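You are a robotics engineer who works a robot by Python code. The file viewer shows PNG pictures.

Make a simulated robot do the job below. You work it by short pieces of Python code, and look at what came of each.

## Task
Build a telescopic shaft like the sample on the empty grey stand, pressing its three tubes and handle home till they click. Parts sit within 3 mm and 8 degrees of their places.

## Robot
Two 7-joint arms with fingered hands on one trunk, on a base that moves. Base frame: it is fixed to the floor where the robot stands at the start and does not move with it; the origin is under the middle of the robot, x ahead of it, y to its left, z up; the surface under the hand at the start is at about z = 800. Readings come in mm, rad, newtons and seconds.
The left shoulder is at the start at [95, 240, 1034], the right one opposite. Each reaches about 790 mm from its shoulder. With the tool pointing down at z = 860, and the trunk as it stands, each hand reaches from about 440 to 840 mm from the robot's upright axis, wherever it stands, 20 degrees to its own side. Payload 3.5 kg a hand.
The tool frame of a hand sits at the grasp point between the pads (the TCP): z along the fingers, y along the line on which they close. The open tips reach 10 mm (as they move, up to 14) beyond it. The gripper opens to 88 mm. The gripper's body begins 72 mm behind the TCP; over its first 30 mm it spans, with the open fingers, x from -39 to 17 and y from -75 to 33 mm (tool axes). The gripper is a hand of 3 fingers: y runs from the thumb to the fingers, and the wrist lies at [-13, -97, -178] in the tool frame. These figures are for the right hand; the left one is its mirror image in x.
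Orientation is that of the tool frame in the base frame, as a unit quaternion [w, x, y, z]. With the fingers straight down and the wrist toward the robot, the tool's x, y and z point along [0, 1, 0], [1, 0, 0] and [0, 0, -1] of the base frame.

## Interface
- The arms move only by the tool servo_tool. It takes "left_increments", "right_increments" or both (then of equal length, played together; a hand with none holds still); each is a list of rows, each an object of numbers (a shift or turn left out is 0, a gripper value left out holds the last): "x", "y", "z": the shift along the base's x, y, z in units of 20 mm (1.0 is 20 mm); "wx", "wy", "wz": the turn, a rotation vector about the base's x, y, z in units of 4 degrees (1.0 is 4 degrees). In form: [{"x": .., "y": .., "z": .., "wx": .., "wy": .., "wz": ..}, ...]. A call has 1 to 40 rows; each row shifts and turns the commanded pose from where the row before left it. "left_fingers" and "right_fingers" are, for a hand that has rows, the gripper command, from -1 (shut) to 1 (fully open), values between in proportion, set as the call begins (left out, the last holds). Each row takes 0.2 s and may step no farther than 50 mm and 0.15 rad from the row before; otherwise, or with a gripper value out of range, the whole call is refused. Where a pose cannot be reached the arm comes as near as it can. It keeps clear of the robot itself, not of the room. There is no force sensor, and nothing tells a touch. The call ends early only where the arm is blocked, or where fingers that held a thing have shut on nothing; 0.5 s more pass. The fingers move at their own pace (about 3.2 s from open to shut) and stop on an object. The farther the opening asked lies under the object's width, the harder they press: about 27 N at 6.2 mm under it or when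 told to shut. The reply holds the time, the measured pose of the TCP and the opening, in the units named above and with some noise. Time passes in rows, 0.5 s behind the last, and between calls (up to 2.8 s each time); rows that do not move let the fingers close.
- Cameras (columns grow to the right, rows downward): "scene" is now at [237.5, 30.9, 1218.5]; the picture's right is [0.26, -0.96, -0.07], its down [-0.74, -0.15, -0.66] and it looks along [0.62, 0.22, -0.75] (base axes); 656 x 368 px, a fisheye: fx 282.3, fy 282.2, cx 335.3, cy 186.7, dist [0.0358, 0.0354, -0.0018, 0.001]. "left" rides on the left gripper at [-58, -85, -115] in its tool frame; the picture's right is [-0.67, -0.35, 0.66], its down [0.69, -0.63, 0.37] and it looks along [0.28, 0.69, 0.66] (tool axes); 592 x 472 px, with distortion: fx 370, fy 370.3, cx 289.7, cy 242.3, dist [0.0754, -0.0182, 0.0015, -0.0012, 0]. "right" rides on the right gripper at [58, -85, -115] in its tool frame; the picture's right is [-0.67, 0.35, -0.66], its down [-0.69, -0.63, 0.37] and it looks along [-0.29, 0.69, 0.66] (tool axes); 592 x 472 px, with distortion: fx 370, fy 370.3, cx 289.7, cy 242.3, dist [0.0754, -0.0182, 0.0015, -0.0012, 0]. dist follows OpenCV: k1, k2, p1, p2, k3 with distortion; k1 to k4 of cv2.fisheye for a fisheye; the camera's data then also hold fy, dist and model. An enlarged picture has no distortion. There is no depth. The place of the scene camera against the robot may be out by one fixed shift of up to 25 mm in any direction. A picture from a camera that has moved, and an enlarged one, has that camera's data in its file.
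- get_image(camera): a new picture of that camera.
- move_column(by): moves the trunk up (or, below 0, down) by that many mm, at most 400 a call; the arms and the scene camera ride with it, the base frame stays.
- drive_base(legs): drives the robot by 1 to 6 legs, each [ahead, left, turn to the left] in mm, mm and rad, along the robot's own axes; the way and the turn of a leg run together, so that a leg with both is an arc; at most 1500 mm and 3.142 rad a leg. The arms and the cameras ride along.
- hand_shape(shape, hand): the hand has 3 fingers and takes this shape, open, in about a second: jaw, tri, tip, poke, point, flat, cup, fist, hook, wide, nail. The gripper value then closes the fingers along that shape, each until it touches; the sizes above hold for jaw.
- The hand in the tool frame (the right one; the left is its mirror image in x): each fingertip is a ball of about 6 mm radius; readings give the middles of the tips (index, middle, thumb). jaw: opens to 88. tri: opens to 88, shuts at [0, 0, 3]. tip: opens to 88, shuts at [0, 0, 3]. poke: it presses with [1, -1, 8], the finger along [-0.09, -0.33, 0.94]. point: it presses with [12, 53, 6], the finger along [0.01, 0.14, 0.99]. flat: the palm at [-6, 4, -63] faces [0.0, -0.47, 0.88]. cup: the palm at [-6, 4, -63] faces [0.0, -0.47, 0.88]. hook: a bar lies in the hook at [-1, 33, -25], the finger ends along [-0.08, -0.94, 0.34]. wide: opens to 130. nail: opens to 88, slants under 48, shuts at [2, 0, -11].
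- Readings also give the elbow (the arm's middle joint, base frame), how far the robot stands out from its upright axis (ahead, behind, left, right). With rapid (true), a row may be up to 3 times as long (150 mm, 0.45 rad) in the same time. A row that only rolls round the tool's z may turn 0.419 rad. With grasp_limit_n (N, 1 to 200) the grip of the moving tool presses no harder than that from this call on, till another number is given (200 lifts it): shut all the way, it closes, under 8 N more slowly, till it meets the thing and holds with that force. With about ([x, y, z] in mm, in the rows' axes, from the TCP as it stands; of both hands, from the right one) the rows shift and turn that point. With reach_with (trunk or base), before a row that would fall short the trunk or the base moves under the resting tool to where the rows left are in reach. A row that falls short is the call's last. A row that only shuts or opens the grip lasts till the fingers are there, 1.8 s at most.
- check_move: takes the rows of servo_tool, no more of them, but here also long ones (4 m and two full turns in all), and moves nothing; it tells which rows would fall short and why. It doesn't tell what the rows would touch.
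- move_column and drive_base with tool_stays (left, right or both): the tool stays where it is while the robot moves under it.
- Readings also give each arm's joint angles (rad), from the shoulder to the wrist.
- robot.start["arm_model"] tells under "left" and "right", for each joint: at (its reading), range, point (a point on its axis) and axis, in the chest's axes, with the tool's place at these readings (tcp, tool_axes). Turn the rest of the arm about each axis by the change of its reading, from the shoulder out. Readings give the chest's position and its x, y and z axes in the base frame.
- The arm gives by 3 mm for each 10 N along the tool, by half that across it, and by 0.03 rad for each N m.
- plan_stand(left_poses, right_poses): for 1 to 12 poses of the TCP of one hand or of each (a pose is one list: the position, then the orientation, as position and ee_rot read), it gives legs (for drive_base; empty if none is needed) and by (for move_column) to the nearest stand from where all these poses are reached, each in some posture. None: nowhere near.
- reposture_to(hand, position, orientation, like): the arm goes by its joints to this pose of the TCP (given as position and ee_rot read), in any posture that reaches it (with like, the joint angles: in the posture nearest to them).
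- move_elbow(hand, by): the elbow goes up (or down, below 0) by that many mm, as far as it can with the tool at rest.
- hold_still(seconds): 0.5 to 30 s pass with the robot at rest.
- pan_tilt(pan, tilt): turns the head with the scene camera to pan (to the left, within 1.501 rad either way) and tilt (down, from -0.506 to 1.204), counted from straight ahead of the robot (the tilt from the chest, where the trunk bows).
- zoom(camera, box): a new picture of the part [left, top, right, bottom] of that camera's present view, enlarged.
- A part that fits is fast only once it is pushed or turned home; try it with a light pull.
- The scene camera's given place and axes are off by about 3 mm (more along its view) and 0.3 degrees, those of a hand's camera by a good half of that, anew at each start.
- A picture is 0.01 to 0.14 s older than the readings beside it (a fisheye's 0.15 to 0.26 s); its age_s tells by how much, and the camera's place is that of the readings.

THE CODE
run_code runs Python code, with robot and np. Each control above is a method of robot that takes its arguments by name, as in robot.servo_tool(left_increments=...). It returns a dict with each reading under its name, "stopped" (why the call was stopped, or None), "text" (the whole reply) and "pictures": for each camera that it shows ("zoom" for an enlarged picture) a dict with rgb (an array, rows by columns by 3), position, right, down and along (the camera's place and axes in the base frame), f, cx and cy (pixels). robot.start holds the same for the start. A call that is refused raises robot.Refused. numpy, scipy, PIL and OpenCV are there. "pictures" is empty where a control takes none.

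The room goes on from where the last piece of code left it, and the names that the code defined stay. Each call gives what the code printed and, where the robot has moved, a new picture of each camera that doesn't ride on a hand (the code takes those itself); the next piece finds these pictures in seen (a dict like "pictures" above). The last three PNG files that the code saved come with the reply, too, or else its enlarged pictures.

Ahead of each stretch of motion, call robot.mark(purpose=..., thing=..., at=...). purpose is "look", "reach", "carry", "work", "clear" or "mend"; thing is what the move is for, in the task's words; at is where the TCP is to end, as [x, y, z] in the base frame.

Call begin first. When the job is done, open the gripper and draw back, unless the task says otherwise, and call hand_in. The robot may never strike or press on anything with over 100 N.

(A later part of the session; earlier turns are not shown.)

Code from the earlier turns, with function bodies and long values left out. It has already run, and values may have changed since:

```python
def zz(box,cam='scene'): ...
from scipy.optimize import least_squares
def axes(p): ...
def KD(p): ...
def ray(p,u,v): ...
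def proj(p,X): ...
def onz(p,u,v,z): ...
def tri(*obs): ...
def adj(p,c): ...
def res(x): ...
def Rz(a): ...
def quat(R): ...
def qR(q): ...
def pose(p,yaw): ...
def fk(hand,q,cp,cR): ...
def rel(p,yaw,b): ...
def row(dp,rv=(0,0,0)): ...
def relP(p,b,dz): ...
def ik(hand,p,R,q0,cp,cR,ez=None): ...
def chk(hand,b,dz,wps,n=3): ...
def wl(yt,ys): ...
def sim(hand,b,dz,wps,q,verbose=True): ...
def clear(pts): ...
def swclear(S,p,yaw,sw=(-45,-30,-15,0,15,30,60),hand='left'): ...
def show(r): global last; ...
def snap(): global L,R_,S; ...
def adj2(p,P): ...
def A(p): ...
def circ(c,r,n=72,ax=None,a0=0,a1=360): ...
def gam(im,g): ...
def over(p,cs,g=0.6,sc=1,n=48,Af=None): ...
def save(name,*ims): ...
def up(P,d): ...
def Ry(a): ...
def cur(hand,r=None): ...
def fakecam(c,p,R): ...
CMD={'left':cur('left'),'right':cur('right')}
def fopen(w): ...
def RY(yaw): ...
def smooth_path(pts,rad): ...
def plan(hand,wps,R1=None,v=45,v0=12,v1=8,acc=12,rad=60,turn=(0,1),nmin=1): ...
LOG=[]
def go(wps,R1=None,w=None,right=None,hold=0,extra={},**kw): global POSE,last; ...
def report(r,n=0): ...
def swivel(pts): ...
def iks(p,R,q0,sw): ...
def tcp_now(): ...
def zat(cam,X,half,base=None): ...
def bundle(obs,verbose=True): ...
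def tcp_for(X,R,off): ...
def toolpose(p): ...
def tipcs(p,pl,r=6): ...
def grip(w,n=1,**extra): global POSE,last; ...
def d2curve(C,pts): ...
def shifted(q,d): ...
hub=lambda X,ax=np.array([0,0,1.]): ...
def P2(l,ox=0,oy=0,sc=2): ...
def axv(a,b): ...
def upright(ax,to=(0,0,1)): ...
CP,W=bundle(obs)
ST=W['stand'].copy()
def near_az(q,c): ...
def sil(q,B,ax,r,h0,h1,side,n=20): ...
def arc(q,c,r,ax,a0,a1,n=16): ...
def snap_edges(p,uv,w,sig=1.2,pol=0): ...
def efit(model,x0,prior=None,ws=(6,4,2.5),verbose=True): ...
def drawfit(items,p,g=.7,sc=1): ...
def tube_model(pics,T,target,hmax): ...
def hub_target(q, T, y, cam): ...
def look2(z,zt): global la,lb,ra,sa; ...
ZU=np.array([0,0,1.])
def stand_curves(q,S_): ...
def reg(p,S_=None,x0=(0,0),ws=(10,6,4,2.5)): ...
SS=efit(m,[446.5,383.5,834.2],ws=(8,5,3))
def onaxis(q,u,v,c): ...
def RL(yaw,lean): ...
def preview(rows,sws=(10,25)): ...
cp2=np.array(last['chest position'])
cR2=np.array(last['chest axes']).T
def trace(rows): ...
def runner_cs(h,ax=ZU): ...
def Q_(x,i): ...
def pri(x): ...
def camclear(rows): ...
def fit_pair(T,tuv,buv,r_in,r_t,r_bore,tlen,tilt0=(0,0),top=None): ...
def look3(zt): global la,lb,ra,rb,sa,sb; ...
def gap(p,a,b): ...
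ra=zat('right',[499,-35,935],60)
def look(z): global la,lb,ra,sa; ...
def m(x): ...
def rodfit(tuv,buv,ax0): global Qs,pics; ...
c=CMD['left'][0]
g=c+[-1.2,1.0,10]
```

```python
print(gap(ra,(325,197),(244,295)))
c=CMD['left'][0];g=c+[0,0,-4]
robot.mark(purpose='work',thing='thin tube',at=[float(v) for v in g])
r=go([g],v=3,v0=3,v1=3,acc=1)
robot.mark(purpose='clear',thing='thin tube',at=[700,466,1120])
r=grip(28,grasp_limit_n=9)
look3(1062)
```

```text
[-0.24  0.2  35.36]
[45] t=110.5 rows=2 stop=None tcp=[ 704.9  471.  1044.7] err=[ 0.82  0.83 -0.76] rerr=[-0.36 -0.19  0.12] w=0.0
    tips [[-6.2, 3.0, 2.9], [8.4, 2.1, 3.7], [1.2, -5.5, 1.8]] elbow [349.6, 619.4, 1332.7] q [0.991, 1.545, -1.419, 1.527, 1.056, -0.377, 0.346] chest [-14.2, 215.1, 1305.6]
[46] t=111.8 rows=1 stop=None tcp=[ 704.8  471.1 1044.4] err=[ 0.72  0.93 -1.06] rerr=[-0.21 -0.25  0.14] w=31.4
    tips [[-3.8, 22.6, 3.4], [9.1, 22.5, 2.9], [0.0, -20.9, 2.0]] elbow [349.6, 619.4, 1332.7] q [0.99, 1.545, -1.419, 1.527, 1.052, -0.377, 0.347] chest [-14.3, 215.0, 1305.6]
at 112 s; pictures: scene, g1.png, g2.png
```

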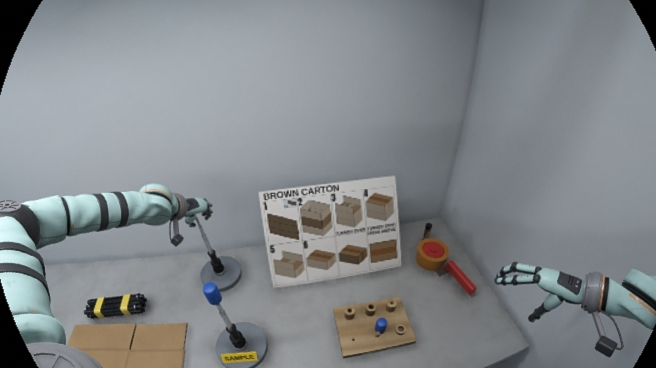

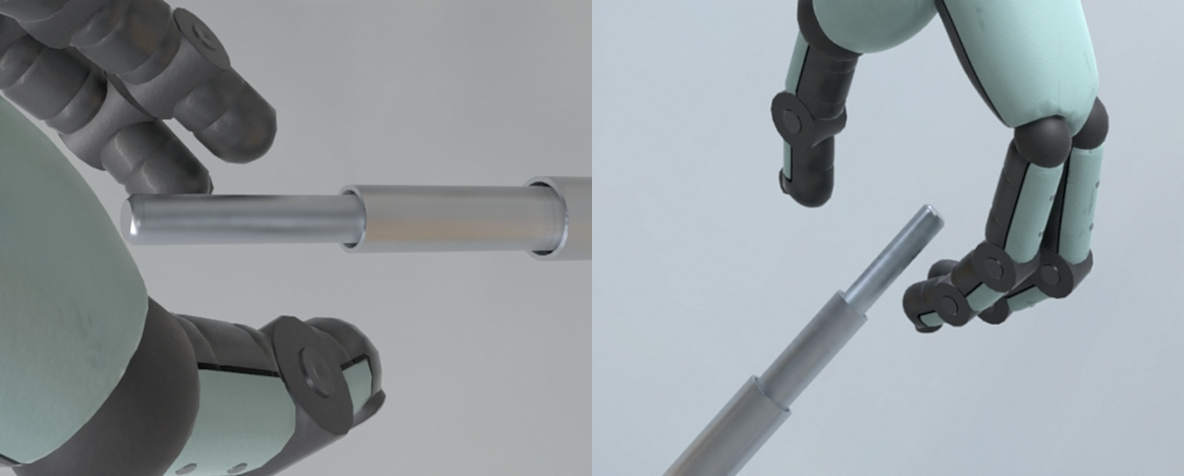

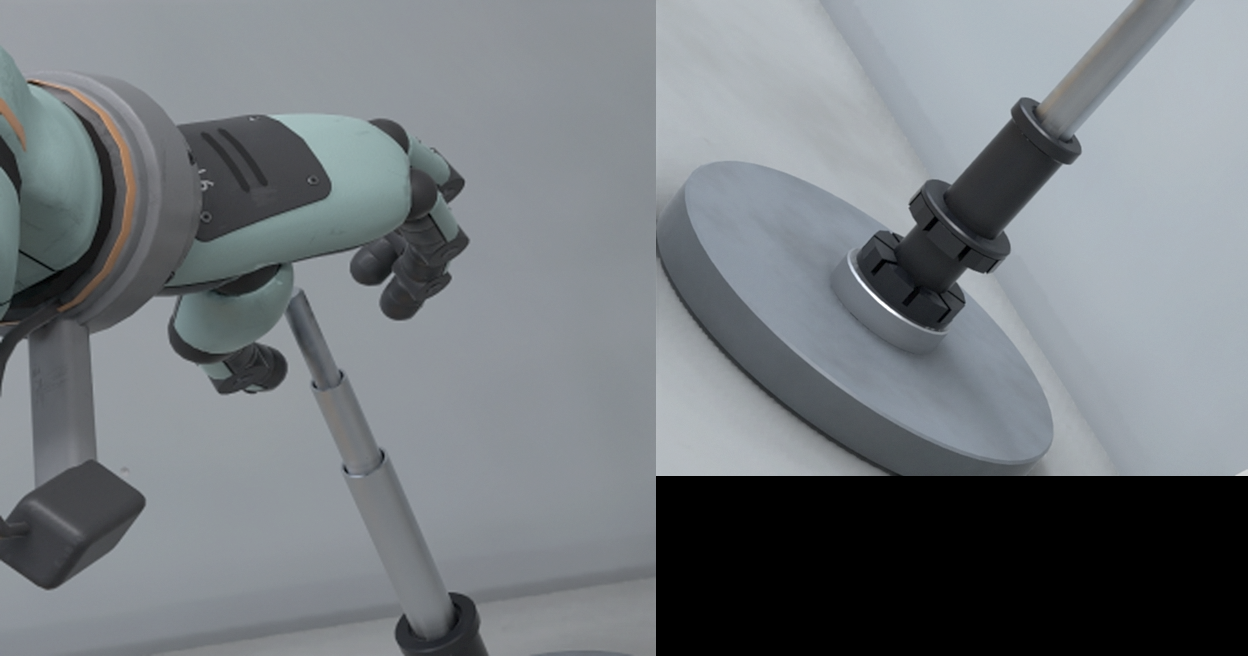

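```python
RH=RY(-5)
g=tcp_for([444.6,8.7,850],RH,[1.8,-0.5,0]);c=CMD['left'][0]
wps=[[c[0]-5,c[1]-5,1150],[g[0]+5,g[1]+25,1040],[g[0],g[1],930],g]
kw=dict(rad=[60,100,35],turn=(0.12,0.75),v=42,v0=8,v1=5,acc=7)
lp=plan('left',wps,RH,**kw);t=robot.check_move(left_increments=lp[0])['text'];print(len(lp[0]),t)
preview(lp[0],(0,15));cc=camclear(lp[0]);print(cc)
print([round(swivel(fk('left',l[2]['left_joint angles'],cp2,cR2)[2])) for l in LOG])
```

```text
23 every row is in reach
left fingertips at the last pose, as now bent (base frame): [[464.0, 0.0, 845.0], [465.0, 14.0, 846.0], [424.0, 8.0, 847.0]]
0 [211, 222, 237, 250, 242, 222, 206, 196, 190, 187, 185, 184, 184, 185, 184, 181, 175, 166, 161, 157, 156, 157, 158] [ 1.11  0.19 -1.63  1.17  0.95 -1.48  2.36] 0.0 [ 365.  279. 1167.]
15 [214, 225, 240, 253, 244, 223, 209, 201, 201, 204, 209, 216, 222, 230, 235, 235, 226, 212, 201, 194, 189, 187, 186] [ 1.25  0.17 -1.84  1.17  1.08 -1.37  2.45] 0.0 [ 371.  258. 1198.]
138
[22, 18, 18, 18, 32, 21, 21, 27, 27, 38, 39, 39, 39, 39, 39, 14, 14, 27, 28, 25, 25, 4, 4, 4, 14, 15, 22, 22, 22, 22, 22, 3, 3, 4, 19, 18, 18, 18, 20, 26, 26, 26, 26, 26]
at 112 s; pictures: scene
```

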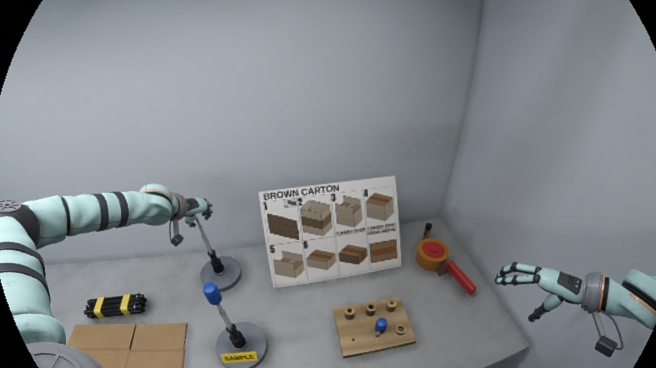

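```python
robot.mark(purpose='reach',thing='handle',at=[float(v) for v in g])
r=go(wps,RH,w=48,hold=1,**kw);snap()
la=zat('left',[444,9,845],110);ra=zat('right',[444,9,850],60);rb=zat('right',[706,470,950],75)
def handle_cs(h,ax=ZU): return [(h,12.8,ax),(h-9*ax,15.1,ax),(h-41*ax,14.8,ax)]
save('g1.png',over(la,handle_cs(W['handle'])+tipcs(la,la)),over(ra,handle_cs(W['handle'])+tipcs(ra,la)));save('g2.png',rb['rgb'])
t,R=toolpose(la);print(t,R.T@(W['handle']-t))
```

```text
[47] t=117.8 rows=24 stop=None tcp=[444.4   6.5 849.6] err=[-0.54 -0.36 -0.4 ] rerr=[ 0.32 -0.01 -0.11] w=46.6
    tips [[-5.7, 29.2, 3.0], [8.8, 29.8, 2.9], [0.3, -29.9, 3.3]] elbow [367.7, 280.6, 1161.9] q [1.101, 0.197, -1.614, 1.185, 0.942, -1.501, 2.36] chest [-14.8, 211.3, 1304.7]
[445.42   5.27 847.2 ] [  3.6   -1.68 -14.5 ]
at 118 s; pictures: scene, h.png, g1.png, g2.png
```

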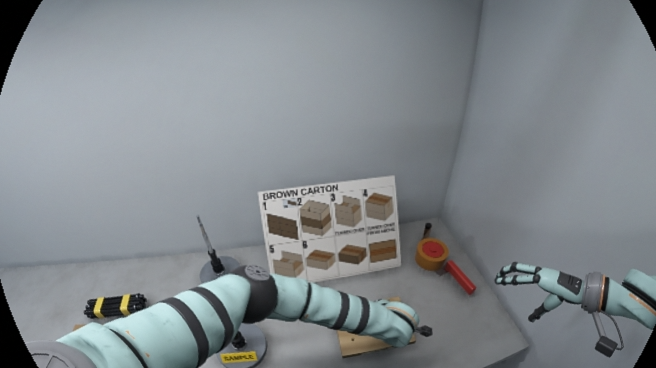

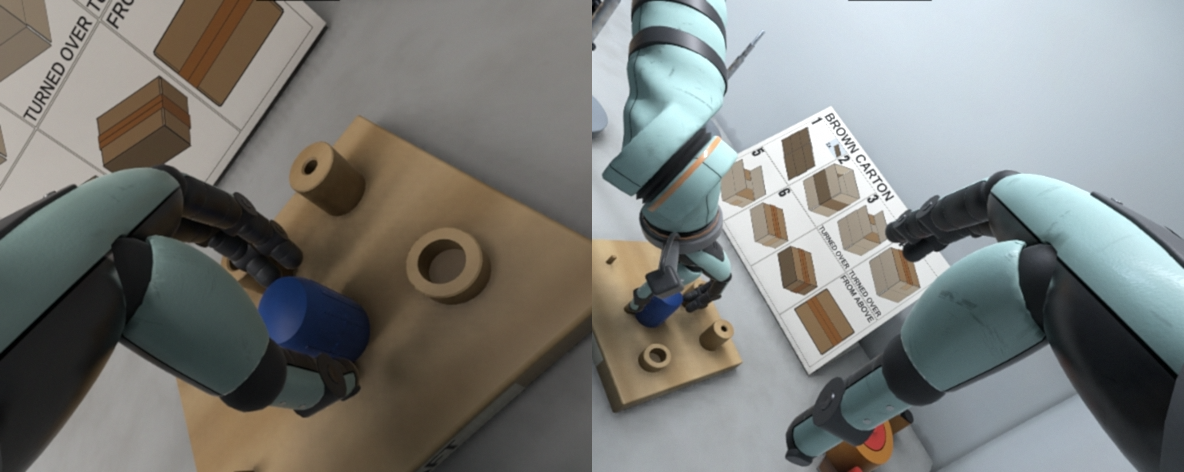

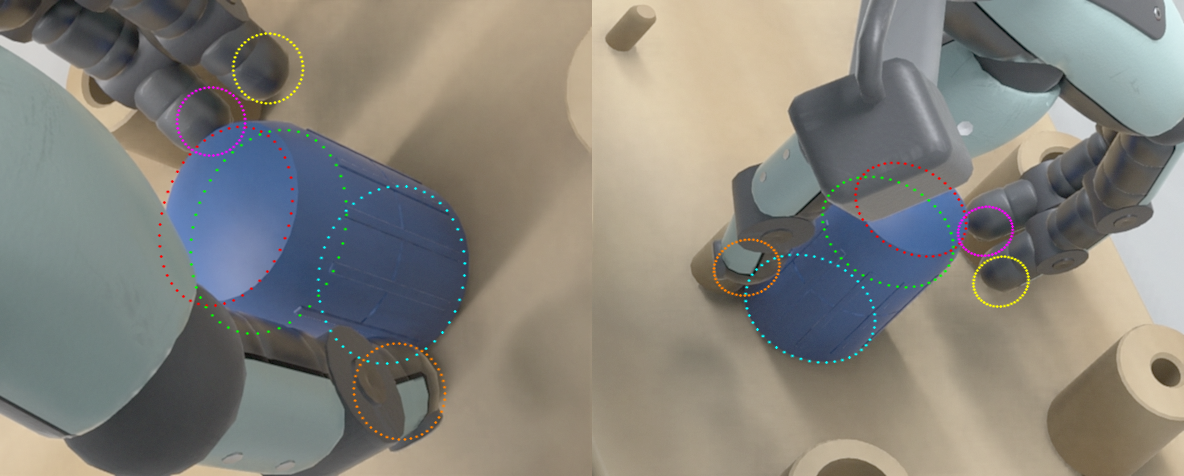

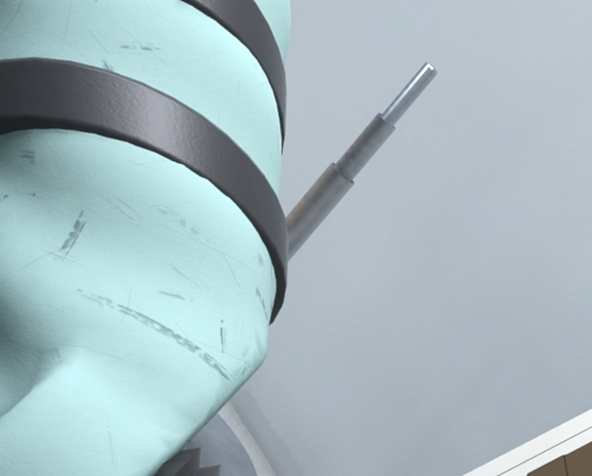

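```python
robot.mark(purpose='reach',thing='handle',at=[float(v) for v in CMD['left'][0]])
r=grip(0,grasp_limit_n=7)
la=zat('left',[444,9,845],110);ra=zat('right',[444,9,850],60)
save('g1.png',over(la,handle_cs(W['handle'])),over(ra,handle_cs(W['handle'])))
sa=zat('scene',[706,470,1000],28);print(onaxis(A(rb),432,67,ST)-ST);save('g2.png',over(sa,[(up(ST,227),3)]))
```

```text
[48] t=119.6 rows=1 stop=None tcp=[444.5   6.2 849.2] err=[-0.44 -0.66 -0.8 ] rerr=[ 0.32 -0.01  0.06] w=22.2
    tips [[-4.5, 13.6, 4.1], [8.7, 17.5, 2.8], [-0.5, -20.9, 2.9]] elbow [365.7, 280.3, 1165.2] q [1.101, 0.195, -1.614, 1.182, 0.942, -1.499, 2.358] chest [-14.8, 211.2, 1304.7]
[ -1.     0.84 228.63]
at 120 s; pictures: scene, g1.png, g2.png
```

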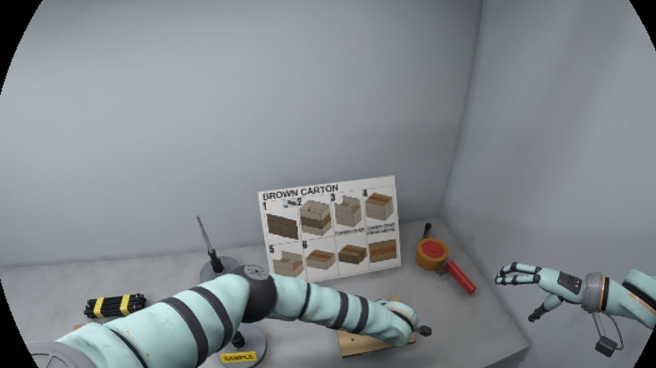

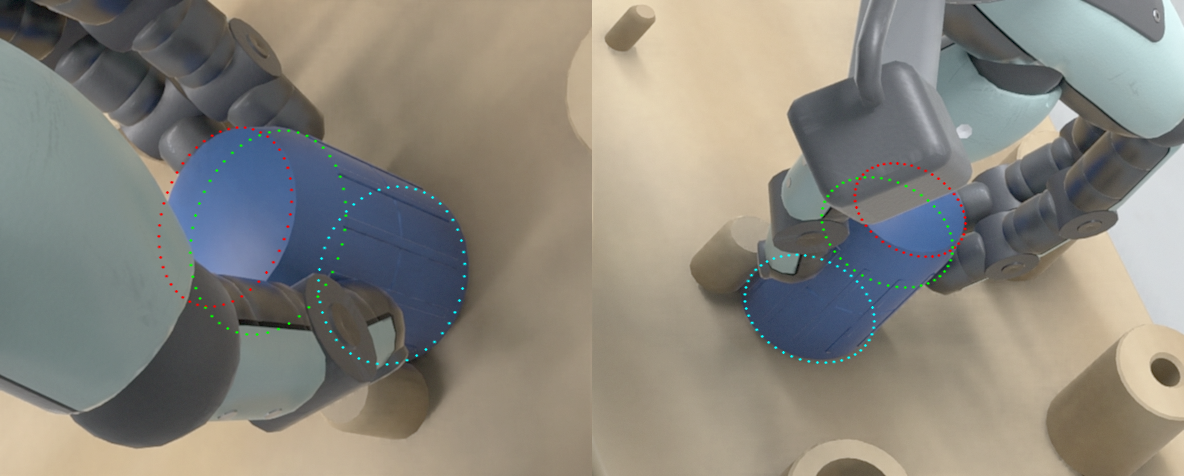

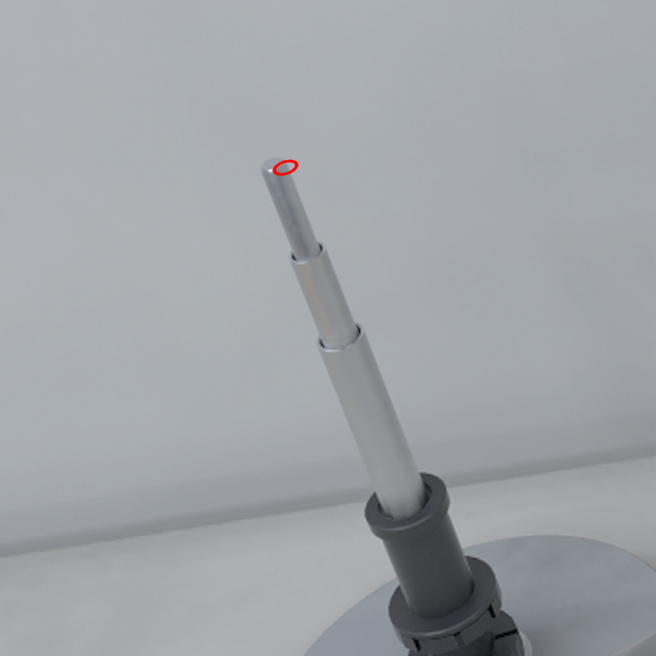

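```python
RH2=RY(-20)
g=tcp_for([706,469.2,1100],RH2,[2.8,-1,0]);c=CMD['left'][0]
wps=[[c[0],c[1],1020],[g[0]-3,g[1]-6,1145],g]
kw=dict(rad=[110,42],turn=(0.15,0.85),v=42,v0=7,v1=5,acc=6)
lp=plan('left',wps,RH2,**kw);t=robot.check_move(left_increments=lp[0])['text'];print(len(lp[0]),t)
preview(lp[0],(0,));cc=camclear(lp[0]);print(cc)
def look4():
    global la,ra,sa,rb
    la=zat('left',[706,470,1070],95);ra=zat('right',[706,470,1065],42);sa=zat('scene',[706,470,1060],22);rb=zat('right',[706,470,860],50)
    save('g1.png',gam(la['rgb'],.7),gam(ra['rgb'],.9));save('g2.png',gam(sa['rgb'],.8),gam(rb['rgb'],.8))
if t.startswith('every') and cc>85:
    robot.mark(purpose='carry',thing='handle',at=[float(g[0]),float(g[1]),1072])
    r=go(wps,RH2,hold=2,**kw);snap();look4()
```

```text
22 every row is in reach
left fingertips at the last pose, as now bent (base frame): [[717.0, 456.0, 1095.0], [725.0, 468.0, 1096.0], [686.0, 473.0, 1096.0]]
0 [157, 156, 158, 162, 168, 172, 176, 178, 178, 179, 181, 185, 191, 202, 218, 238, 258, 275, 283, 278, 272, 268] [ 0.72  1.42 -0.71  1.31  1.71 -1.03  0.43] 0.0 [ 352.  615. 1294.]
186
[49] t=125.1 rows=24 stop=None tcp=[ 705.4  464.8 1099.1] err=[-0.58 -1.43 -0.9 ] rerr=[ 0.04 -0.25  0.21] w=21.1
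    tips [[-4.5, 13.6, 4.1], [9.6, 15.9, 2.5], [0.1, -19.5, 3.1]] elbow [354.2, 608.8, 1341.0] q [1.047, 1.531, -1.237, 1.353, 1.834, -0.805, 0.401] chest [-13.2, 214.4, 1304.8]
at 125 s; pictures: scene, h.png, g1.png, g2.png
```

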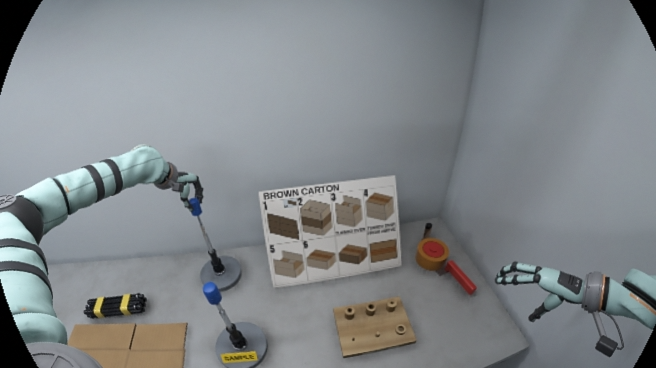

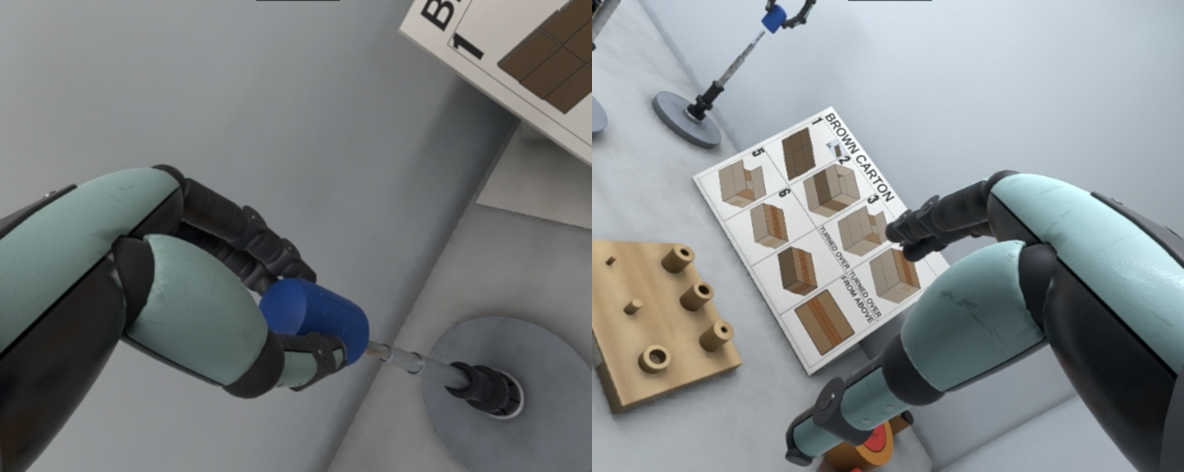

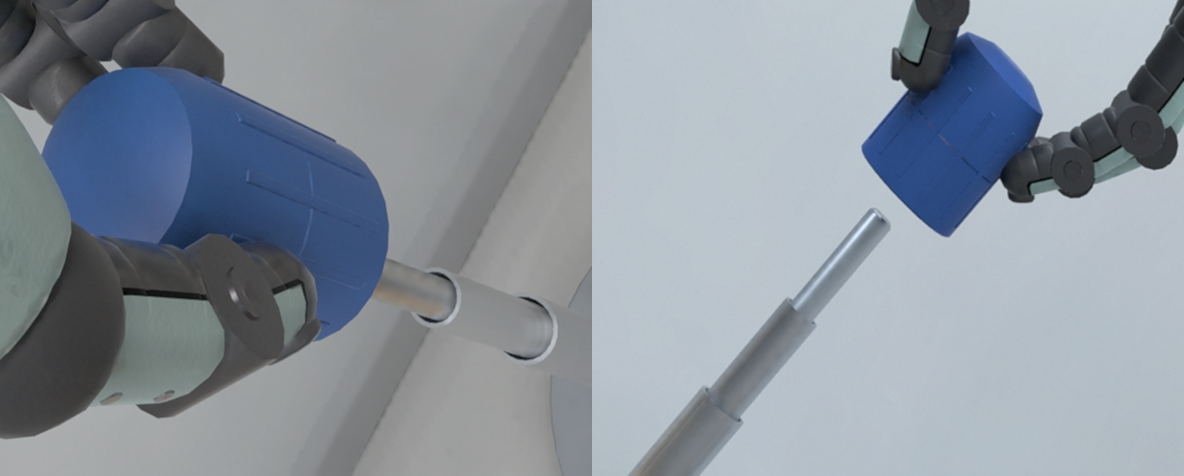

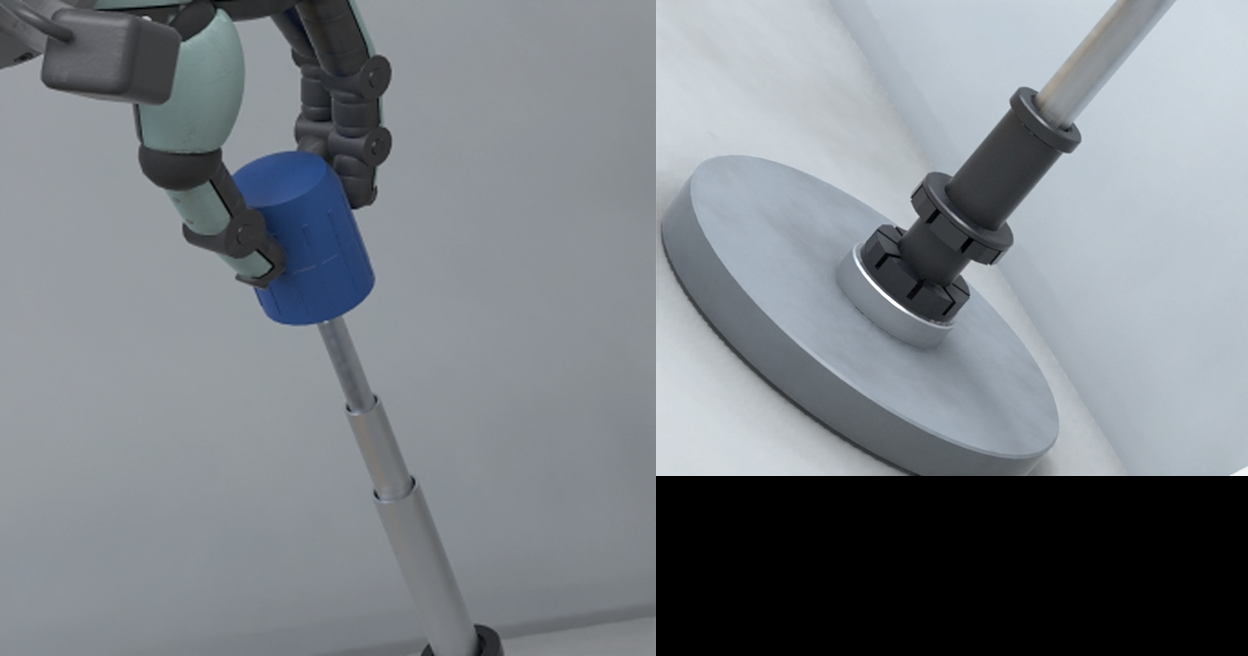

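```python
T=ST+[-0.2,0,227];TM=up(T,-35);TB=up(T,-70)
pics=[la,ra,sa];Aq=[A(p) for p in pics]
def Q_(x,i): return shifted(Aq[i],x[5+2*i:7+2*i])
def man(x):
    B=x[:3];ax=axv(x[3]/100,x[4]/100);rb_,rt,H=x[11:14];q=[Q_(x,i) for i in range(3)]
    D=lambda i,c,r,pts:d2curve(proj(q[i],circ(c,r,120,ax)),np.array(pts,float))
    return np.concatenate([proj(q[0],TM)[0]-[437,297],proj(q[0],TB)[0]-[527,330],proj(q[1],T)[0]-[288,215],proj(q[1],TM)[0]-[209,311],proj(q[1],TB)[0]-[131,404],
      proj(q[2],TM)[0]-[364,403],proj(q[2],TB)[0]-[396,489],
      D(0,B,rb_,[(353,151),(372,174),(385,205),(387,240),(379,277),(360,309),(335,332)]),D(0,B+H*ax,rt,[(160,77),(178,97),(191,135),(190,170),(180,207),(162,238)]),
      proj(q[1],B)[0]-[313,192.5],proj(q[1],B+H*ax)[0]-[414,73.5],
      D(2,B,rb_,[(264,311),(280,322),(305,324),(335,317),(360,303),(374,282)]),D(2,B+H*ax,rt,[(250,206),(280,204),(310,190),(329,170)]),
      (x[11:14]-[14.8,12.8,41])/[.2,.2,1]])
so=least_squares(man,np.r_[up(T,10),0,0,0,0,0,0,-9,-3,14.8,12.8,41]);x=so.x
print('B-T',x[:3]-T,'tilt',np.degrees(x[3:5]/100),x[5:],'rms',np.sqrt(np.mean(so.fun**2)));print(so.fun)
def m(x):
    B=x[:3];ax=axv(x[3]/100,x[4]/100);out=[]
    for i,p in enumerate(pics):
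        q=Q_(x,i);cs=[arc(q,B,x[11],ax,-70,70,20),arc(q,B+x[13]*ax,x[12],ax,-45,45,12)]+[sil(q,T,ZU,3.5,-28,[-20,-3,-8][i],sd,12) for sd in(1,-1)]
        out+=[(p,proj(q,c)) for c in cs]
    return out
x=efit(m,x,prior=lambda x:0.5*man(x),ws=(5,4,3))
print('B-T',x[:3]-T,'tilt',np.degrees(x[3:5]/100),x[5:])
it=m(x);save('g1.png',drawfit(it,la),drawfit(it,ra));save('g2.png',drawfit(it,sa))
```

```text
B-T [-0.08 -1.17  9.57] tilt [-0.68 -0.27] [ -4.88   3.11   6.51  -6.17 -13.29  -4.3   15.1   12.96  41.24] rms 1.2058160908471223
[ 1.49 -0.16  0.13 -1.64  1.71  0.43  0.04  0.52 -0.45  1.01 -3.2   0.74 -3.17 -0.97  1.42  0.28  0.69 -0.01  0.04 -0.74 -0.6   0.04 -0.4   0.26
  0.03  0.52  0.37  0.85 -1.33 -2.15 -0.63  2.4   0.94  0.19 -0.24 -0.74 -3.    0.24  0.25 -1.27  0.12  1.5   0.81  0.24]
n 204 median res 0.27 [20, 10, 12, 11, 20, 12, 12, 12, 16, 11, 12, 12]
B-T [-0.13 -1.52  9.49] tilt [-1.1  -0.27] [ -6.41   4.49   6.53  -5.79 -13.11  -5.21  15.08  12.96  41.75]
at 125 s; pictures: g1.png, g2.png
```

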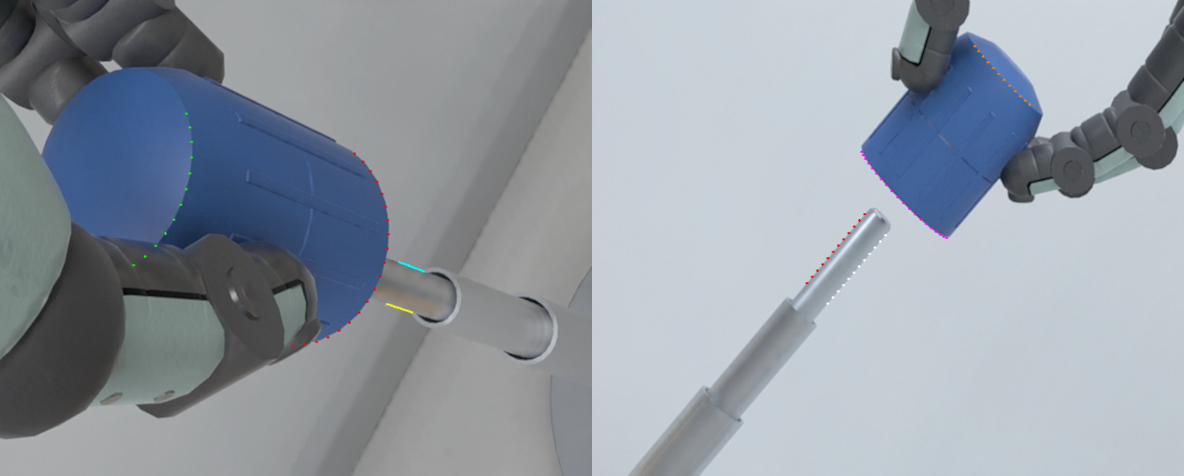

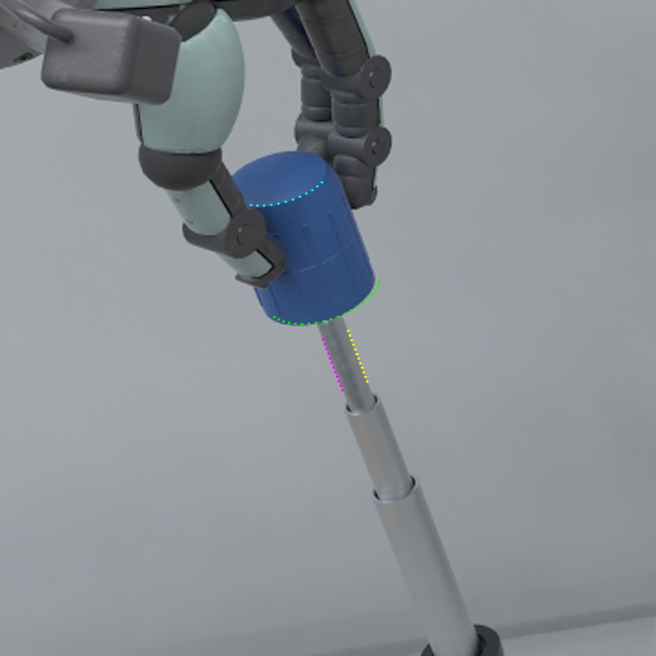

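```python
c=CMD['left'][0];d=np.array([0.1,1.2,0])
robot.mark(purpose='carry',thing='handle',at=[float(v) for v in c+d+[0,0,-24]])
r=go([c+d+[0,0,-3.5],c+d+[0,0,-24]],v=4,v0=3.5,v1=3,acc=.5,rad=1.5)
look4()
```

```text
[50] t=126.8 rows=7 stop=None tcp=[ 706.9  467.6 1075.7] err=[ 0.82  0.17 -0.3 ] rerr=[ 0.04 -0.25  0.21] w=21.1
    tips [[-4.5, 13.6, 4.1], [9.6, 15.9, 2.5], [0.1, -19.5, 3.1]] elbow [357.2, 610.9, 1330.0] q [1.005, 1.503, -1.243, 1.335, 1.805, -0.749, 0.386] chest [-13.2, 214.4, 1304.7]
at 127 s; pictures: scene, g1.png, g2.png
```

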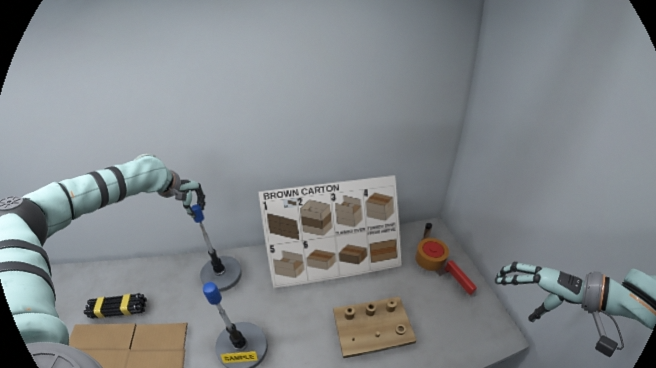

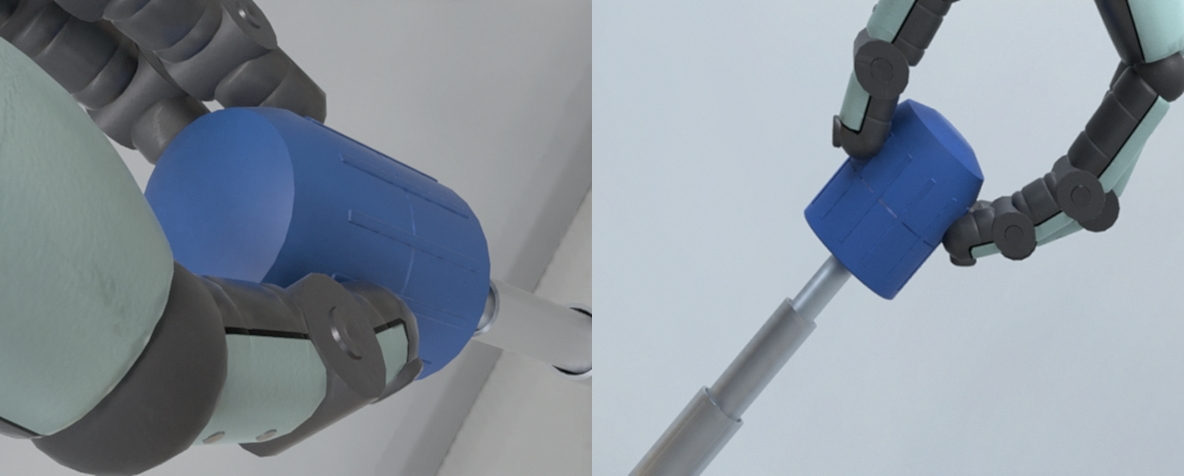

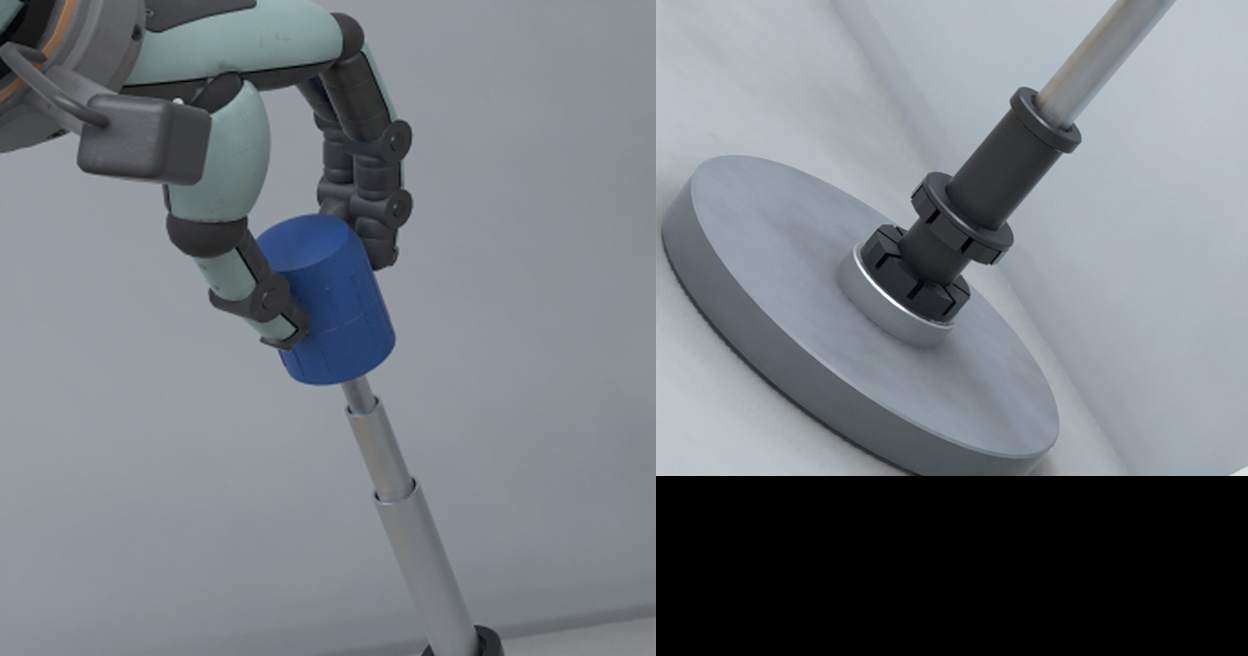

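```python
print(gap(ra,(256.5,256.5),(209,311)))
c=CMD['left'][0];g=c+[0,0,-11.5]
robot.mark(purpose='work',thing='handle',at=[float(v) for v in g])
r=go([g],v=2.5,v0=2.5,v1=1.5,acc=.3,w=0,extra={'grasp_limit_n':16})
look4()
```

```text
[ 0.25 -0.21 20.28]
[51] t=128.3 rows=6 stop=None tcp=[ 705.8  465.9 1069.7] err=[-0.28 -1.53  5.2 ] rerr=[-0.08 -0.48  0.05] w=19.6
    tips [[-4.5, 13.6, 4.1], [9.6, 15.9, 2.5], [0.1, -19.5, 3.1]] elbow [357.6, 609.4, 1327.8] q [0.991, 1.489, -1.243, 1.325, 1.794, -0.73, 0.38] chest [-15.6, 213.3, 1304.8]
at 128 s; pictures: scene, g1.png, g2.png
```

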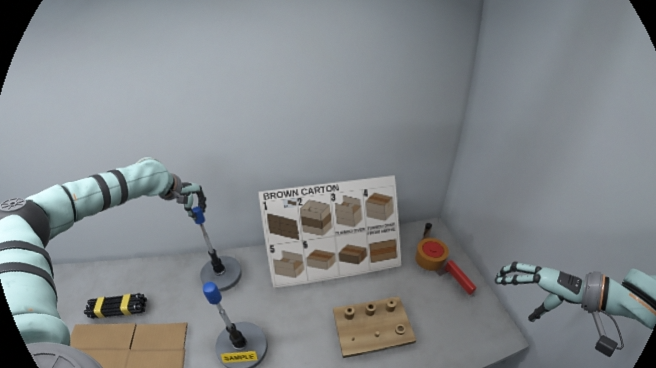

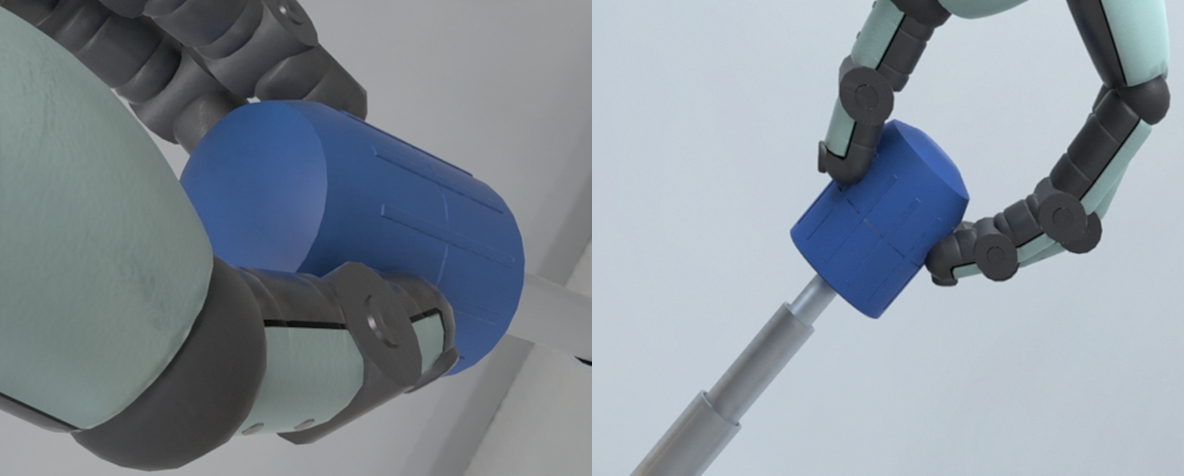

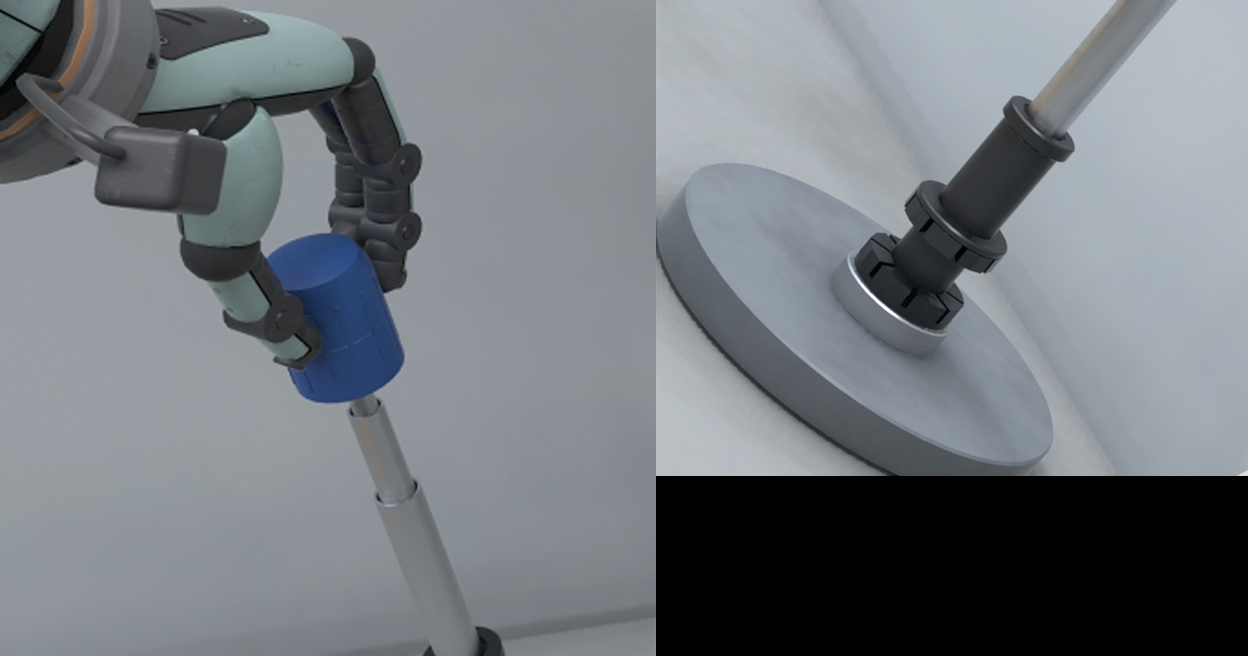

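```python
print(gap(ra,(242.5,275.5),(206,315)))
c=CMD['left'][0];g=c+[0,0,10.5]
robot.mark(purpose='work',thing='handle',at=[float(v) for v in g])
r=go([g],v=3.5,v0=3.5,v1=3.5,acc=1)
look4()
```

```text
[ 0.47 -0.4  15.19]
[52] t=129.4 rows=3 stop=None tcp=[ 706.6  468.3 1074.3] err=[ 0.52  0.87 -0.7 ] rerr=[ 0.13 -0.19  0.05] w=19.5
    tips [[-4.5, 13.6, 4.1], [8.7, 14.8, 2.9], [0.1, -19.5, 3.1]] elbow [359.7, 611.8, 1330.8] q [0.998, 1.499, -1.236, 1.33, 1.806, -0.747, 0.38] chest [-14.1, 213.9, 1305.4]
at 129 s; pictures: scene, g1.png, g2.png
```

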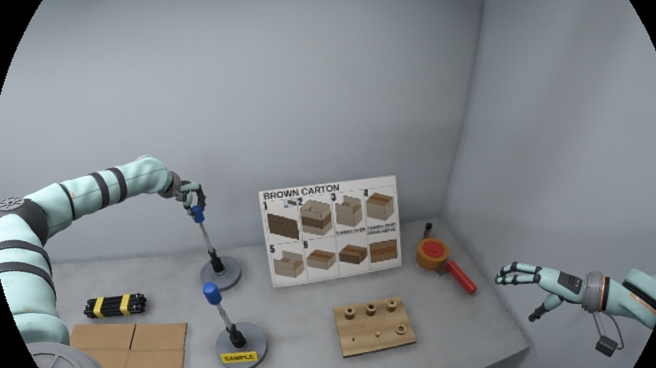

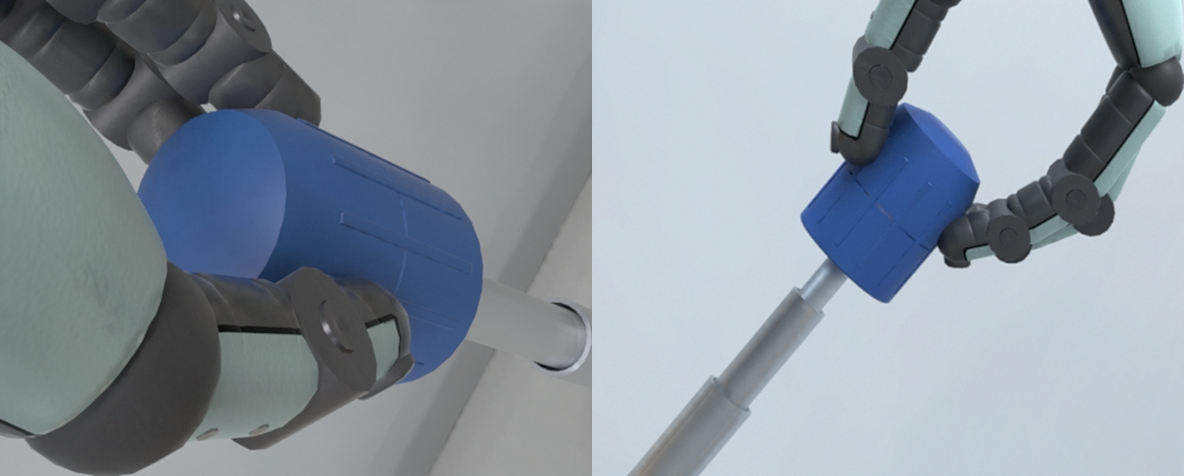

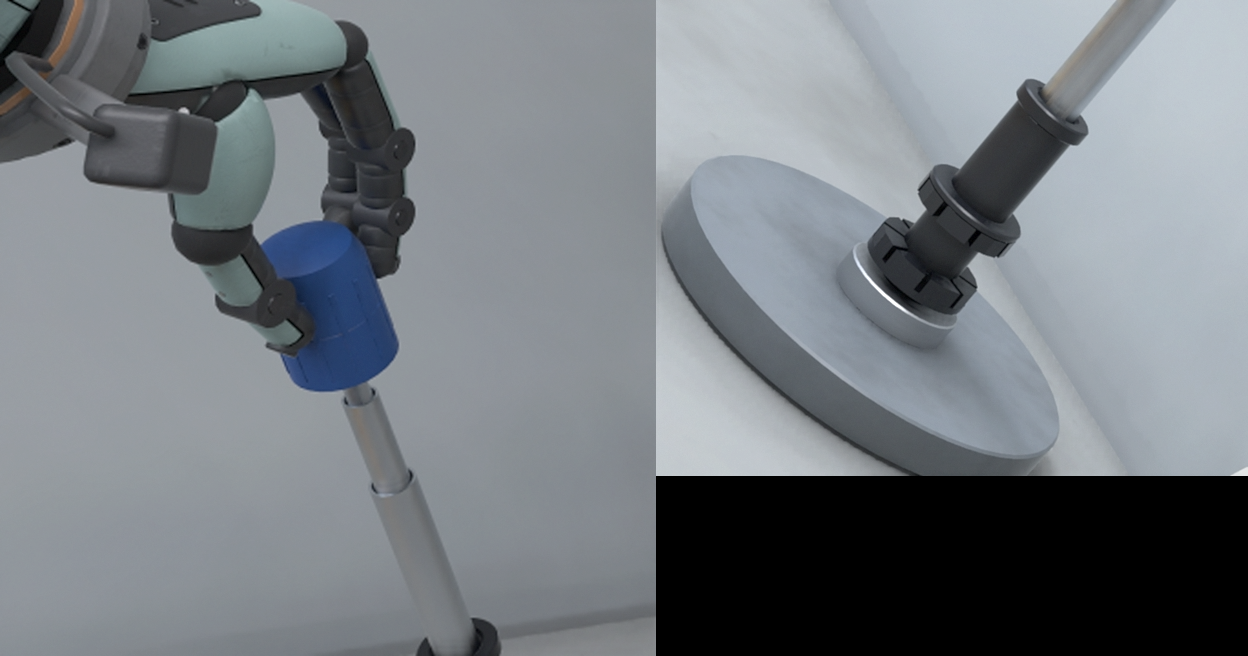

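```python
print(gap(ra,(252.5,259.5),(217,299.5)))
c=CMD['left'][0];g=c+[0,0,-4.9]
robot.mark(purpose='work',thing='handle',at=[float(v) for v in g])
r=go([g],v=3,v0=3,v1=3,acc=1)
c=CMD['left'][0];end=[590,480,1240]
robot.mark(purpose='clear',thing='handle',at=end)
r=grip(52)
r=go([[c[0],c[1],1175],end],w=88,rad=50,v=35,v0=8,v1=8,acc=6,hold=2)
snap()
sa=zat('scene',[706,470,950],45);sb=zat('scene',[446,383,950],52);ra=zat('right',[706,470,950],85)
def shaft_cs(S_): return [(S_,19.5),(up(S_,81),12.8),(up(S_,157),6.6),(up(S_,192),5),(up(S_,207.5),15),(up(S_,249.3),12.9)]
qs,_=reg(sa,x0=(-6,-3));qb,_=reg(sb,SS,x0=(-5,-2));qr,_=reg(ra)
save('g1.png',over(sa,shaft_cs(ST),.8,n=24,Af=lambda p:qs),over(sb,shaft_cs(SS),.8,n=24,Af=lambda p:qb));save('g2.png',over(ra,shaft_cs(ST),.9,n=24,sc=2,Af=lambda p:qr))
```

```text
[ 0.25 -0.21 14.99]
[53] t=130.3 rows=2 stop=None tcp=[ 706.4  466.4 1069.8] err=[ 0.32 -1.03 -0.3 ] rerr=[ 0.13 -0.19  0.05] w=19.5
    tips [[-4.5, 13.6, 4.1], [8.7, 14.8, 2.9], [0.1, -19.5, 3.1]] elbow [358.9, 610.9, 1329.1] q [0.991, 1.494, -1.237, 1.328, 1.798, -0.737, 0.382] chest [-14.4, 213.8, 1305.4]
[54] t=131.6 rows=1 stop=None tcp=[ 706.5  466.5 1069.3] err=[ 0.42 -0.93 -0.8 ] rerr=[ 0.13 -0.19  0.05] w=49.9
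    tips [[-4.7, 31.9, 3.6], [9.8, 31.4, 3.0], [-0.2, -32.4, 1.6]] elbow [358.9, 610.9, 1329.1] q [0.991, 1.494, -1.237, 1.328, 1.798, -0.737, 0.382] chest [-14.1, 213.9, 1305.4]
[55] t=134.5 rows=13 stop=None tcp=[ 591.3  478.6 1239.8] err=[ 1.3 -1.4 -0.2] rerr=[ 0.13 -0.19  0.05] w=81.8
    tips [[-4.2, 48.7, 2.9], [8.9, 50.3, 2.3], [0.3, -50.0, 1.4]] elbow [249.3, 665.7, 1421.5] q [1.141, 1.993, -1.103, 1.861, 2.004, -1.052, 0.616] chest [-14.5, 214.1, 1305.4]
at 140 s; pictures: scene, h.png, g1.png, g2.png
```

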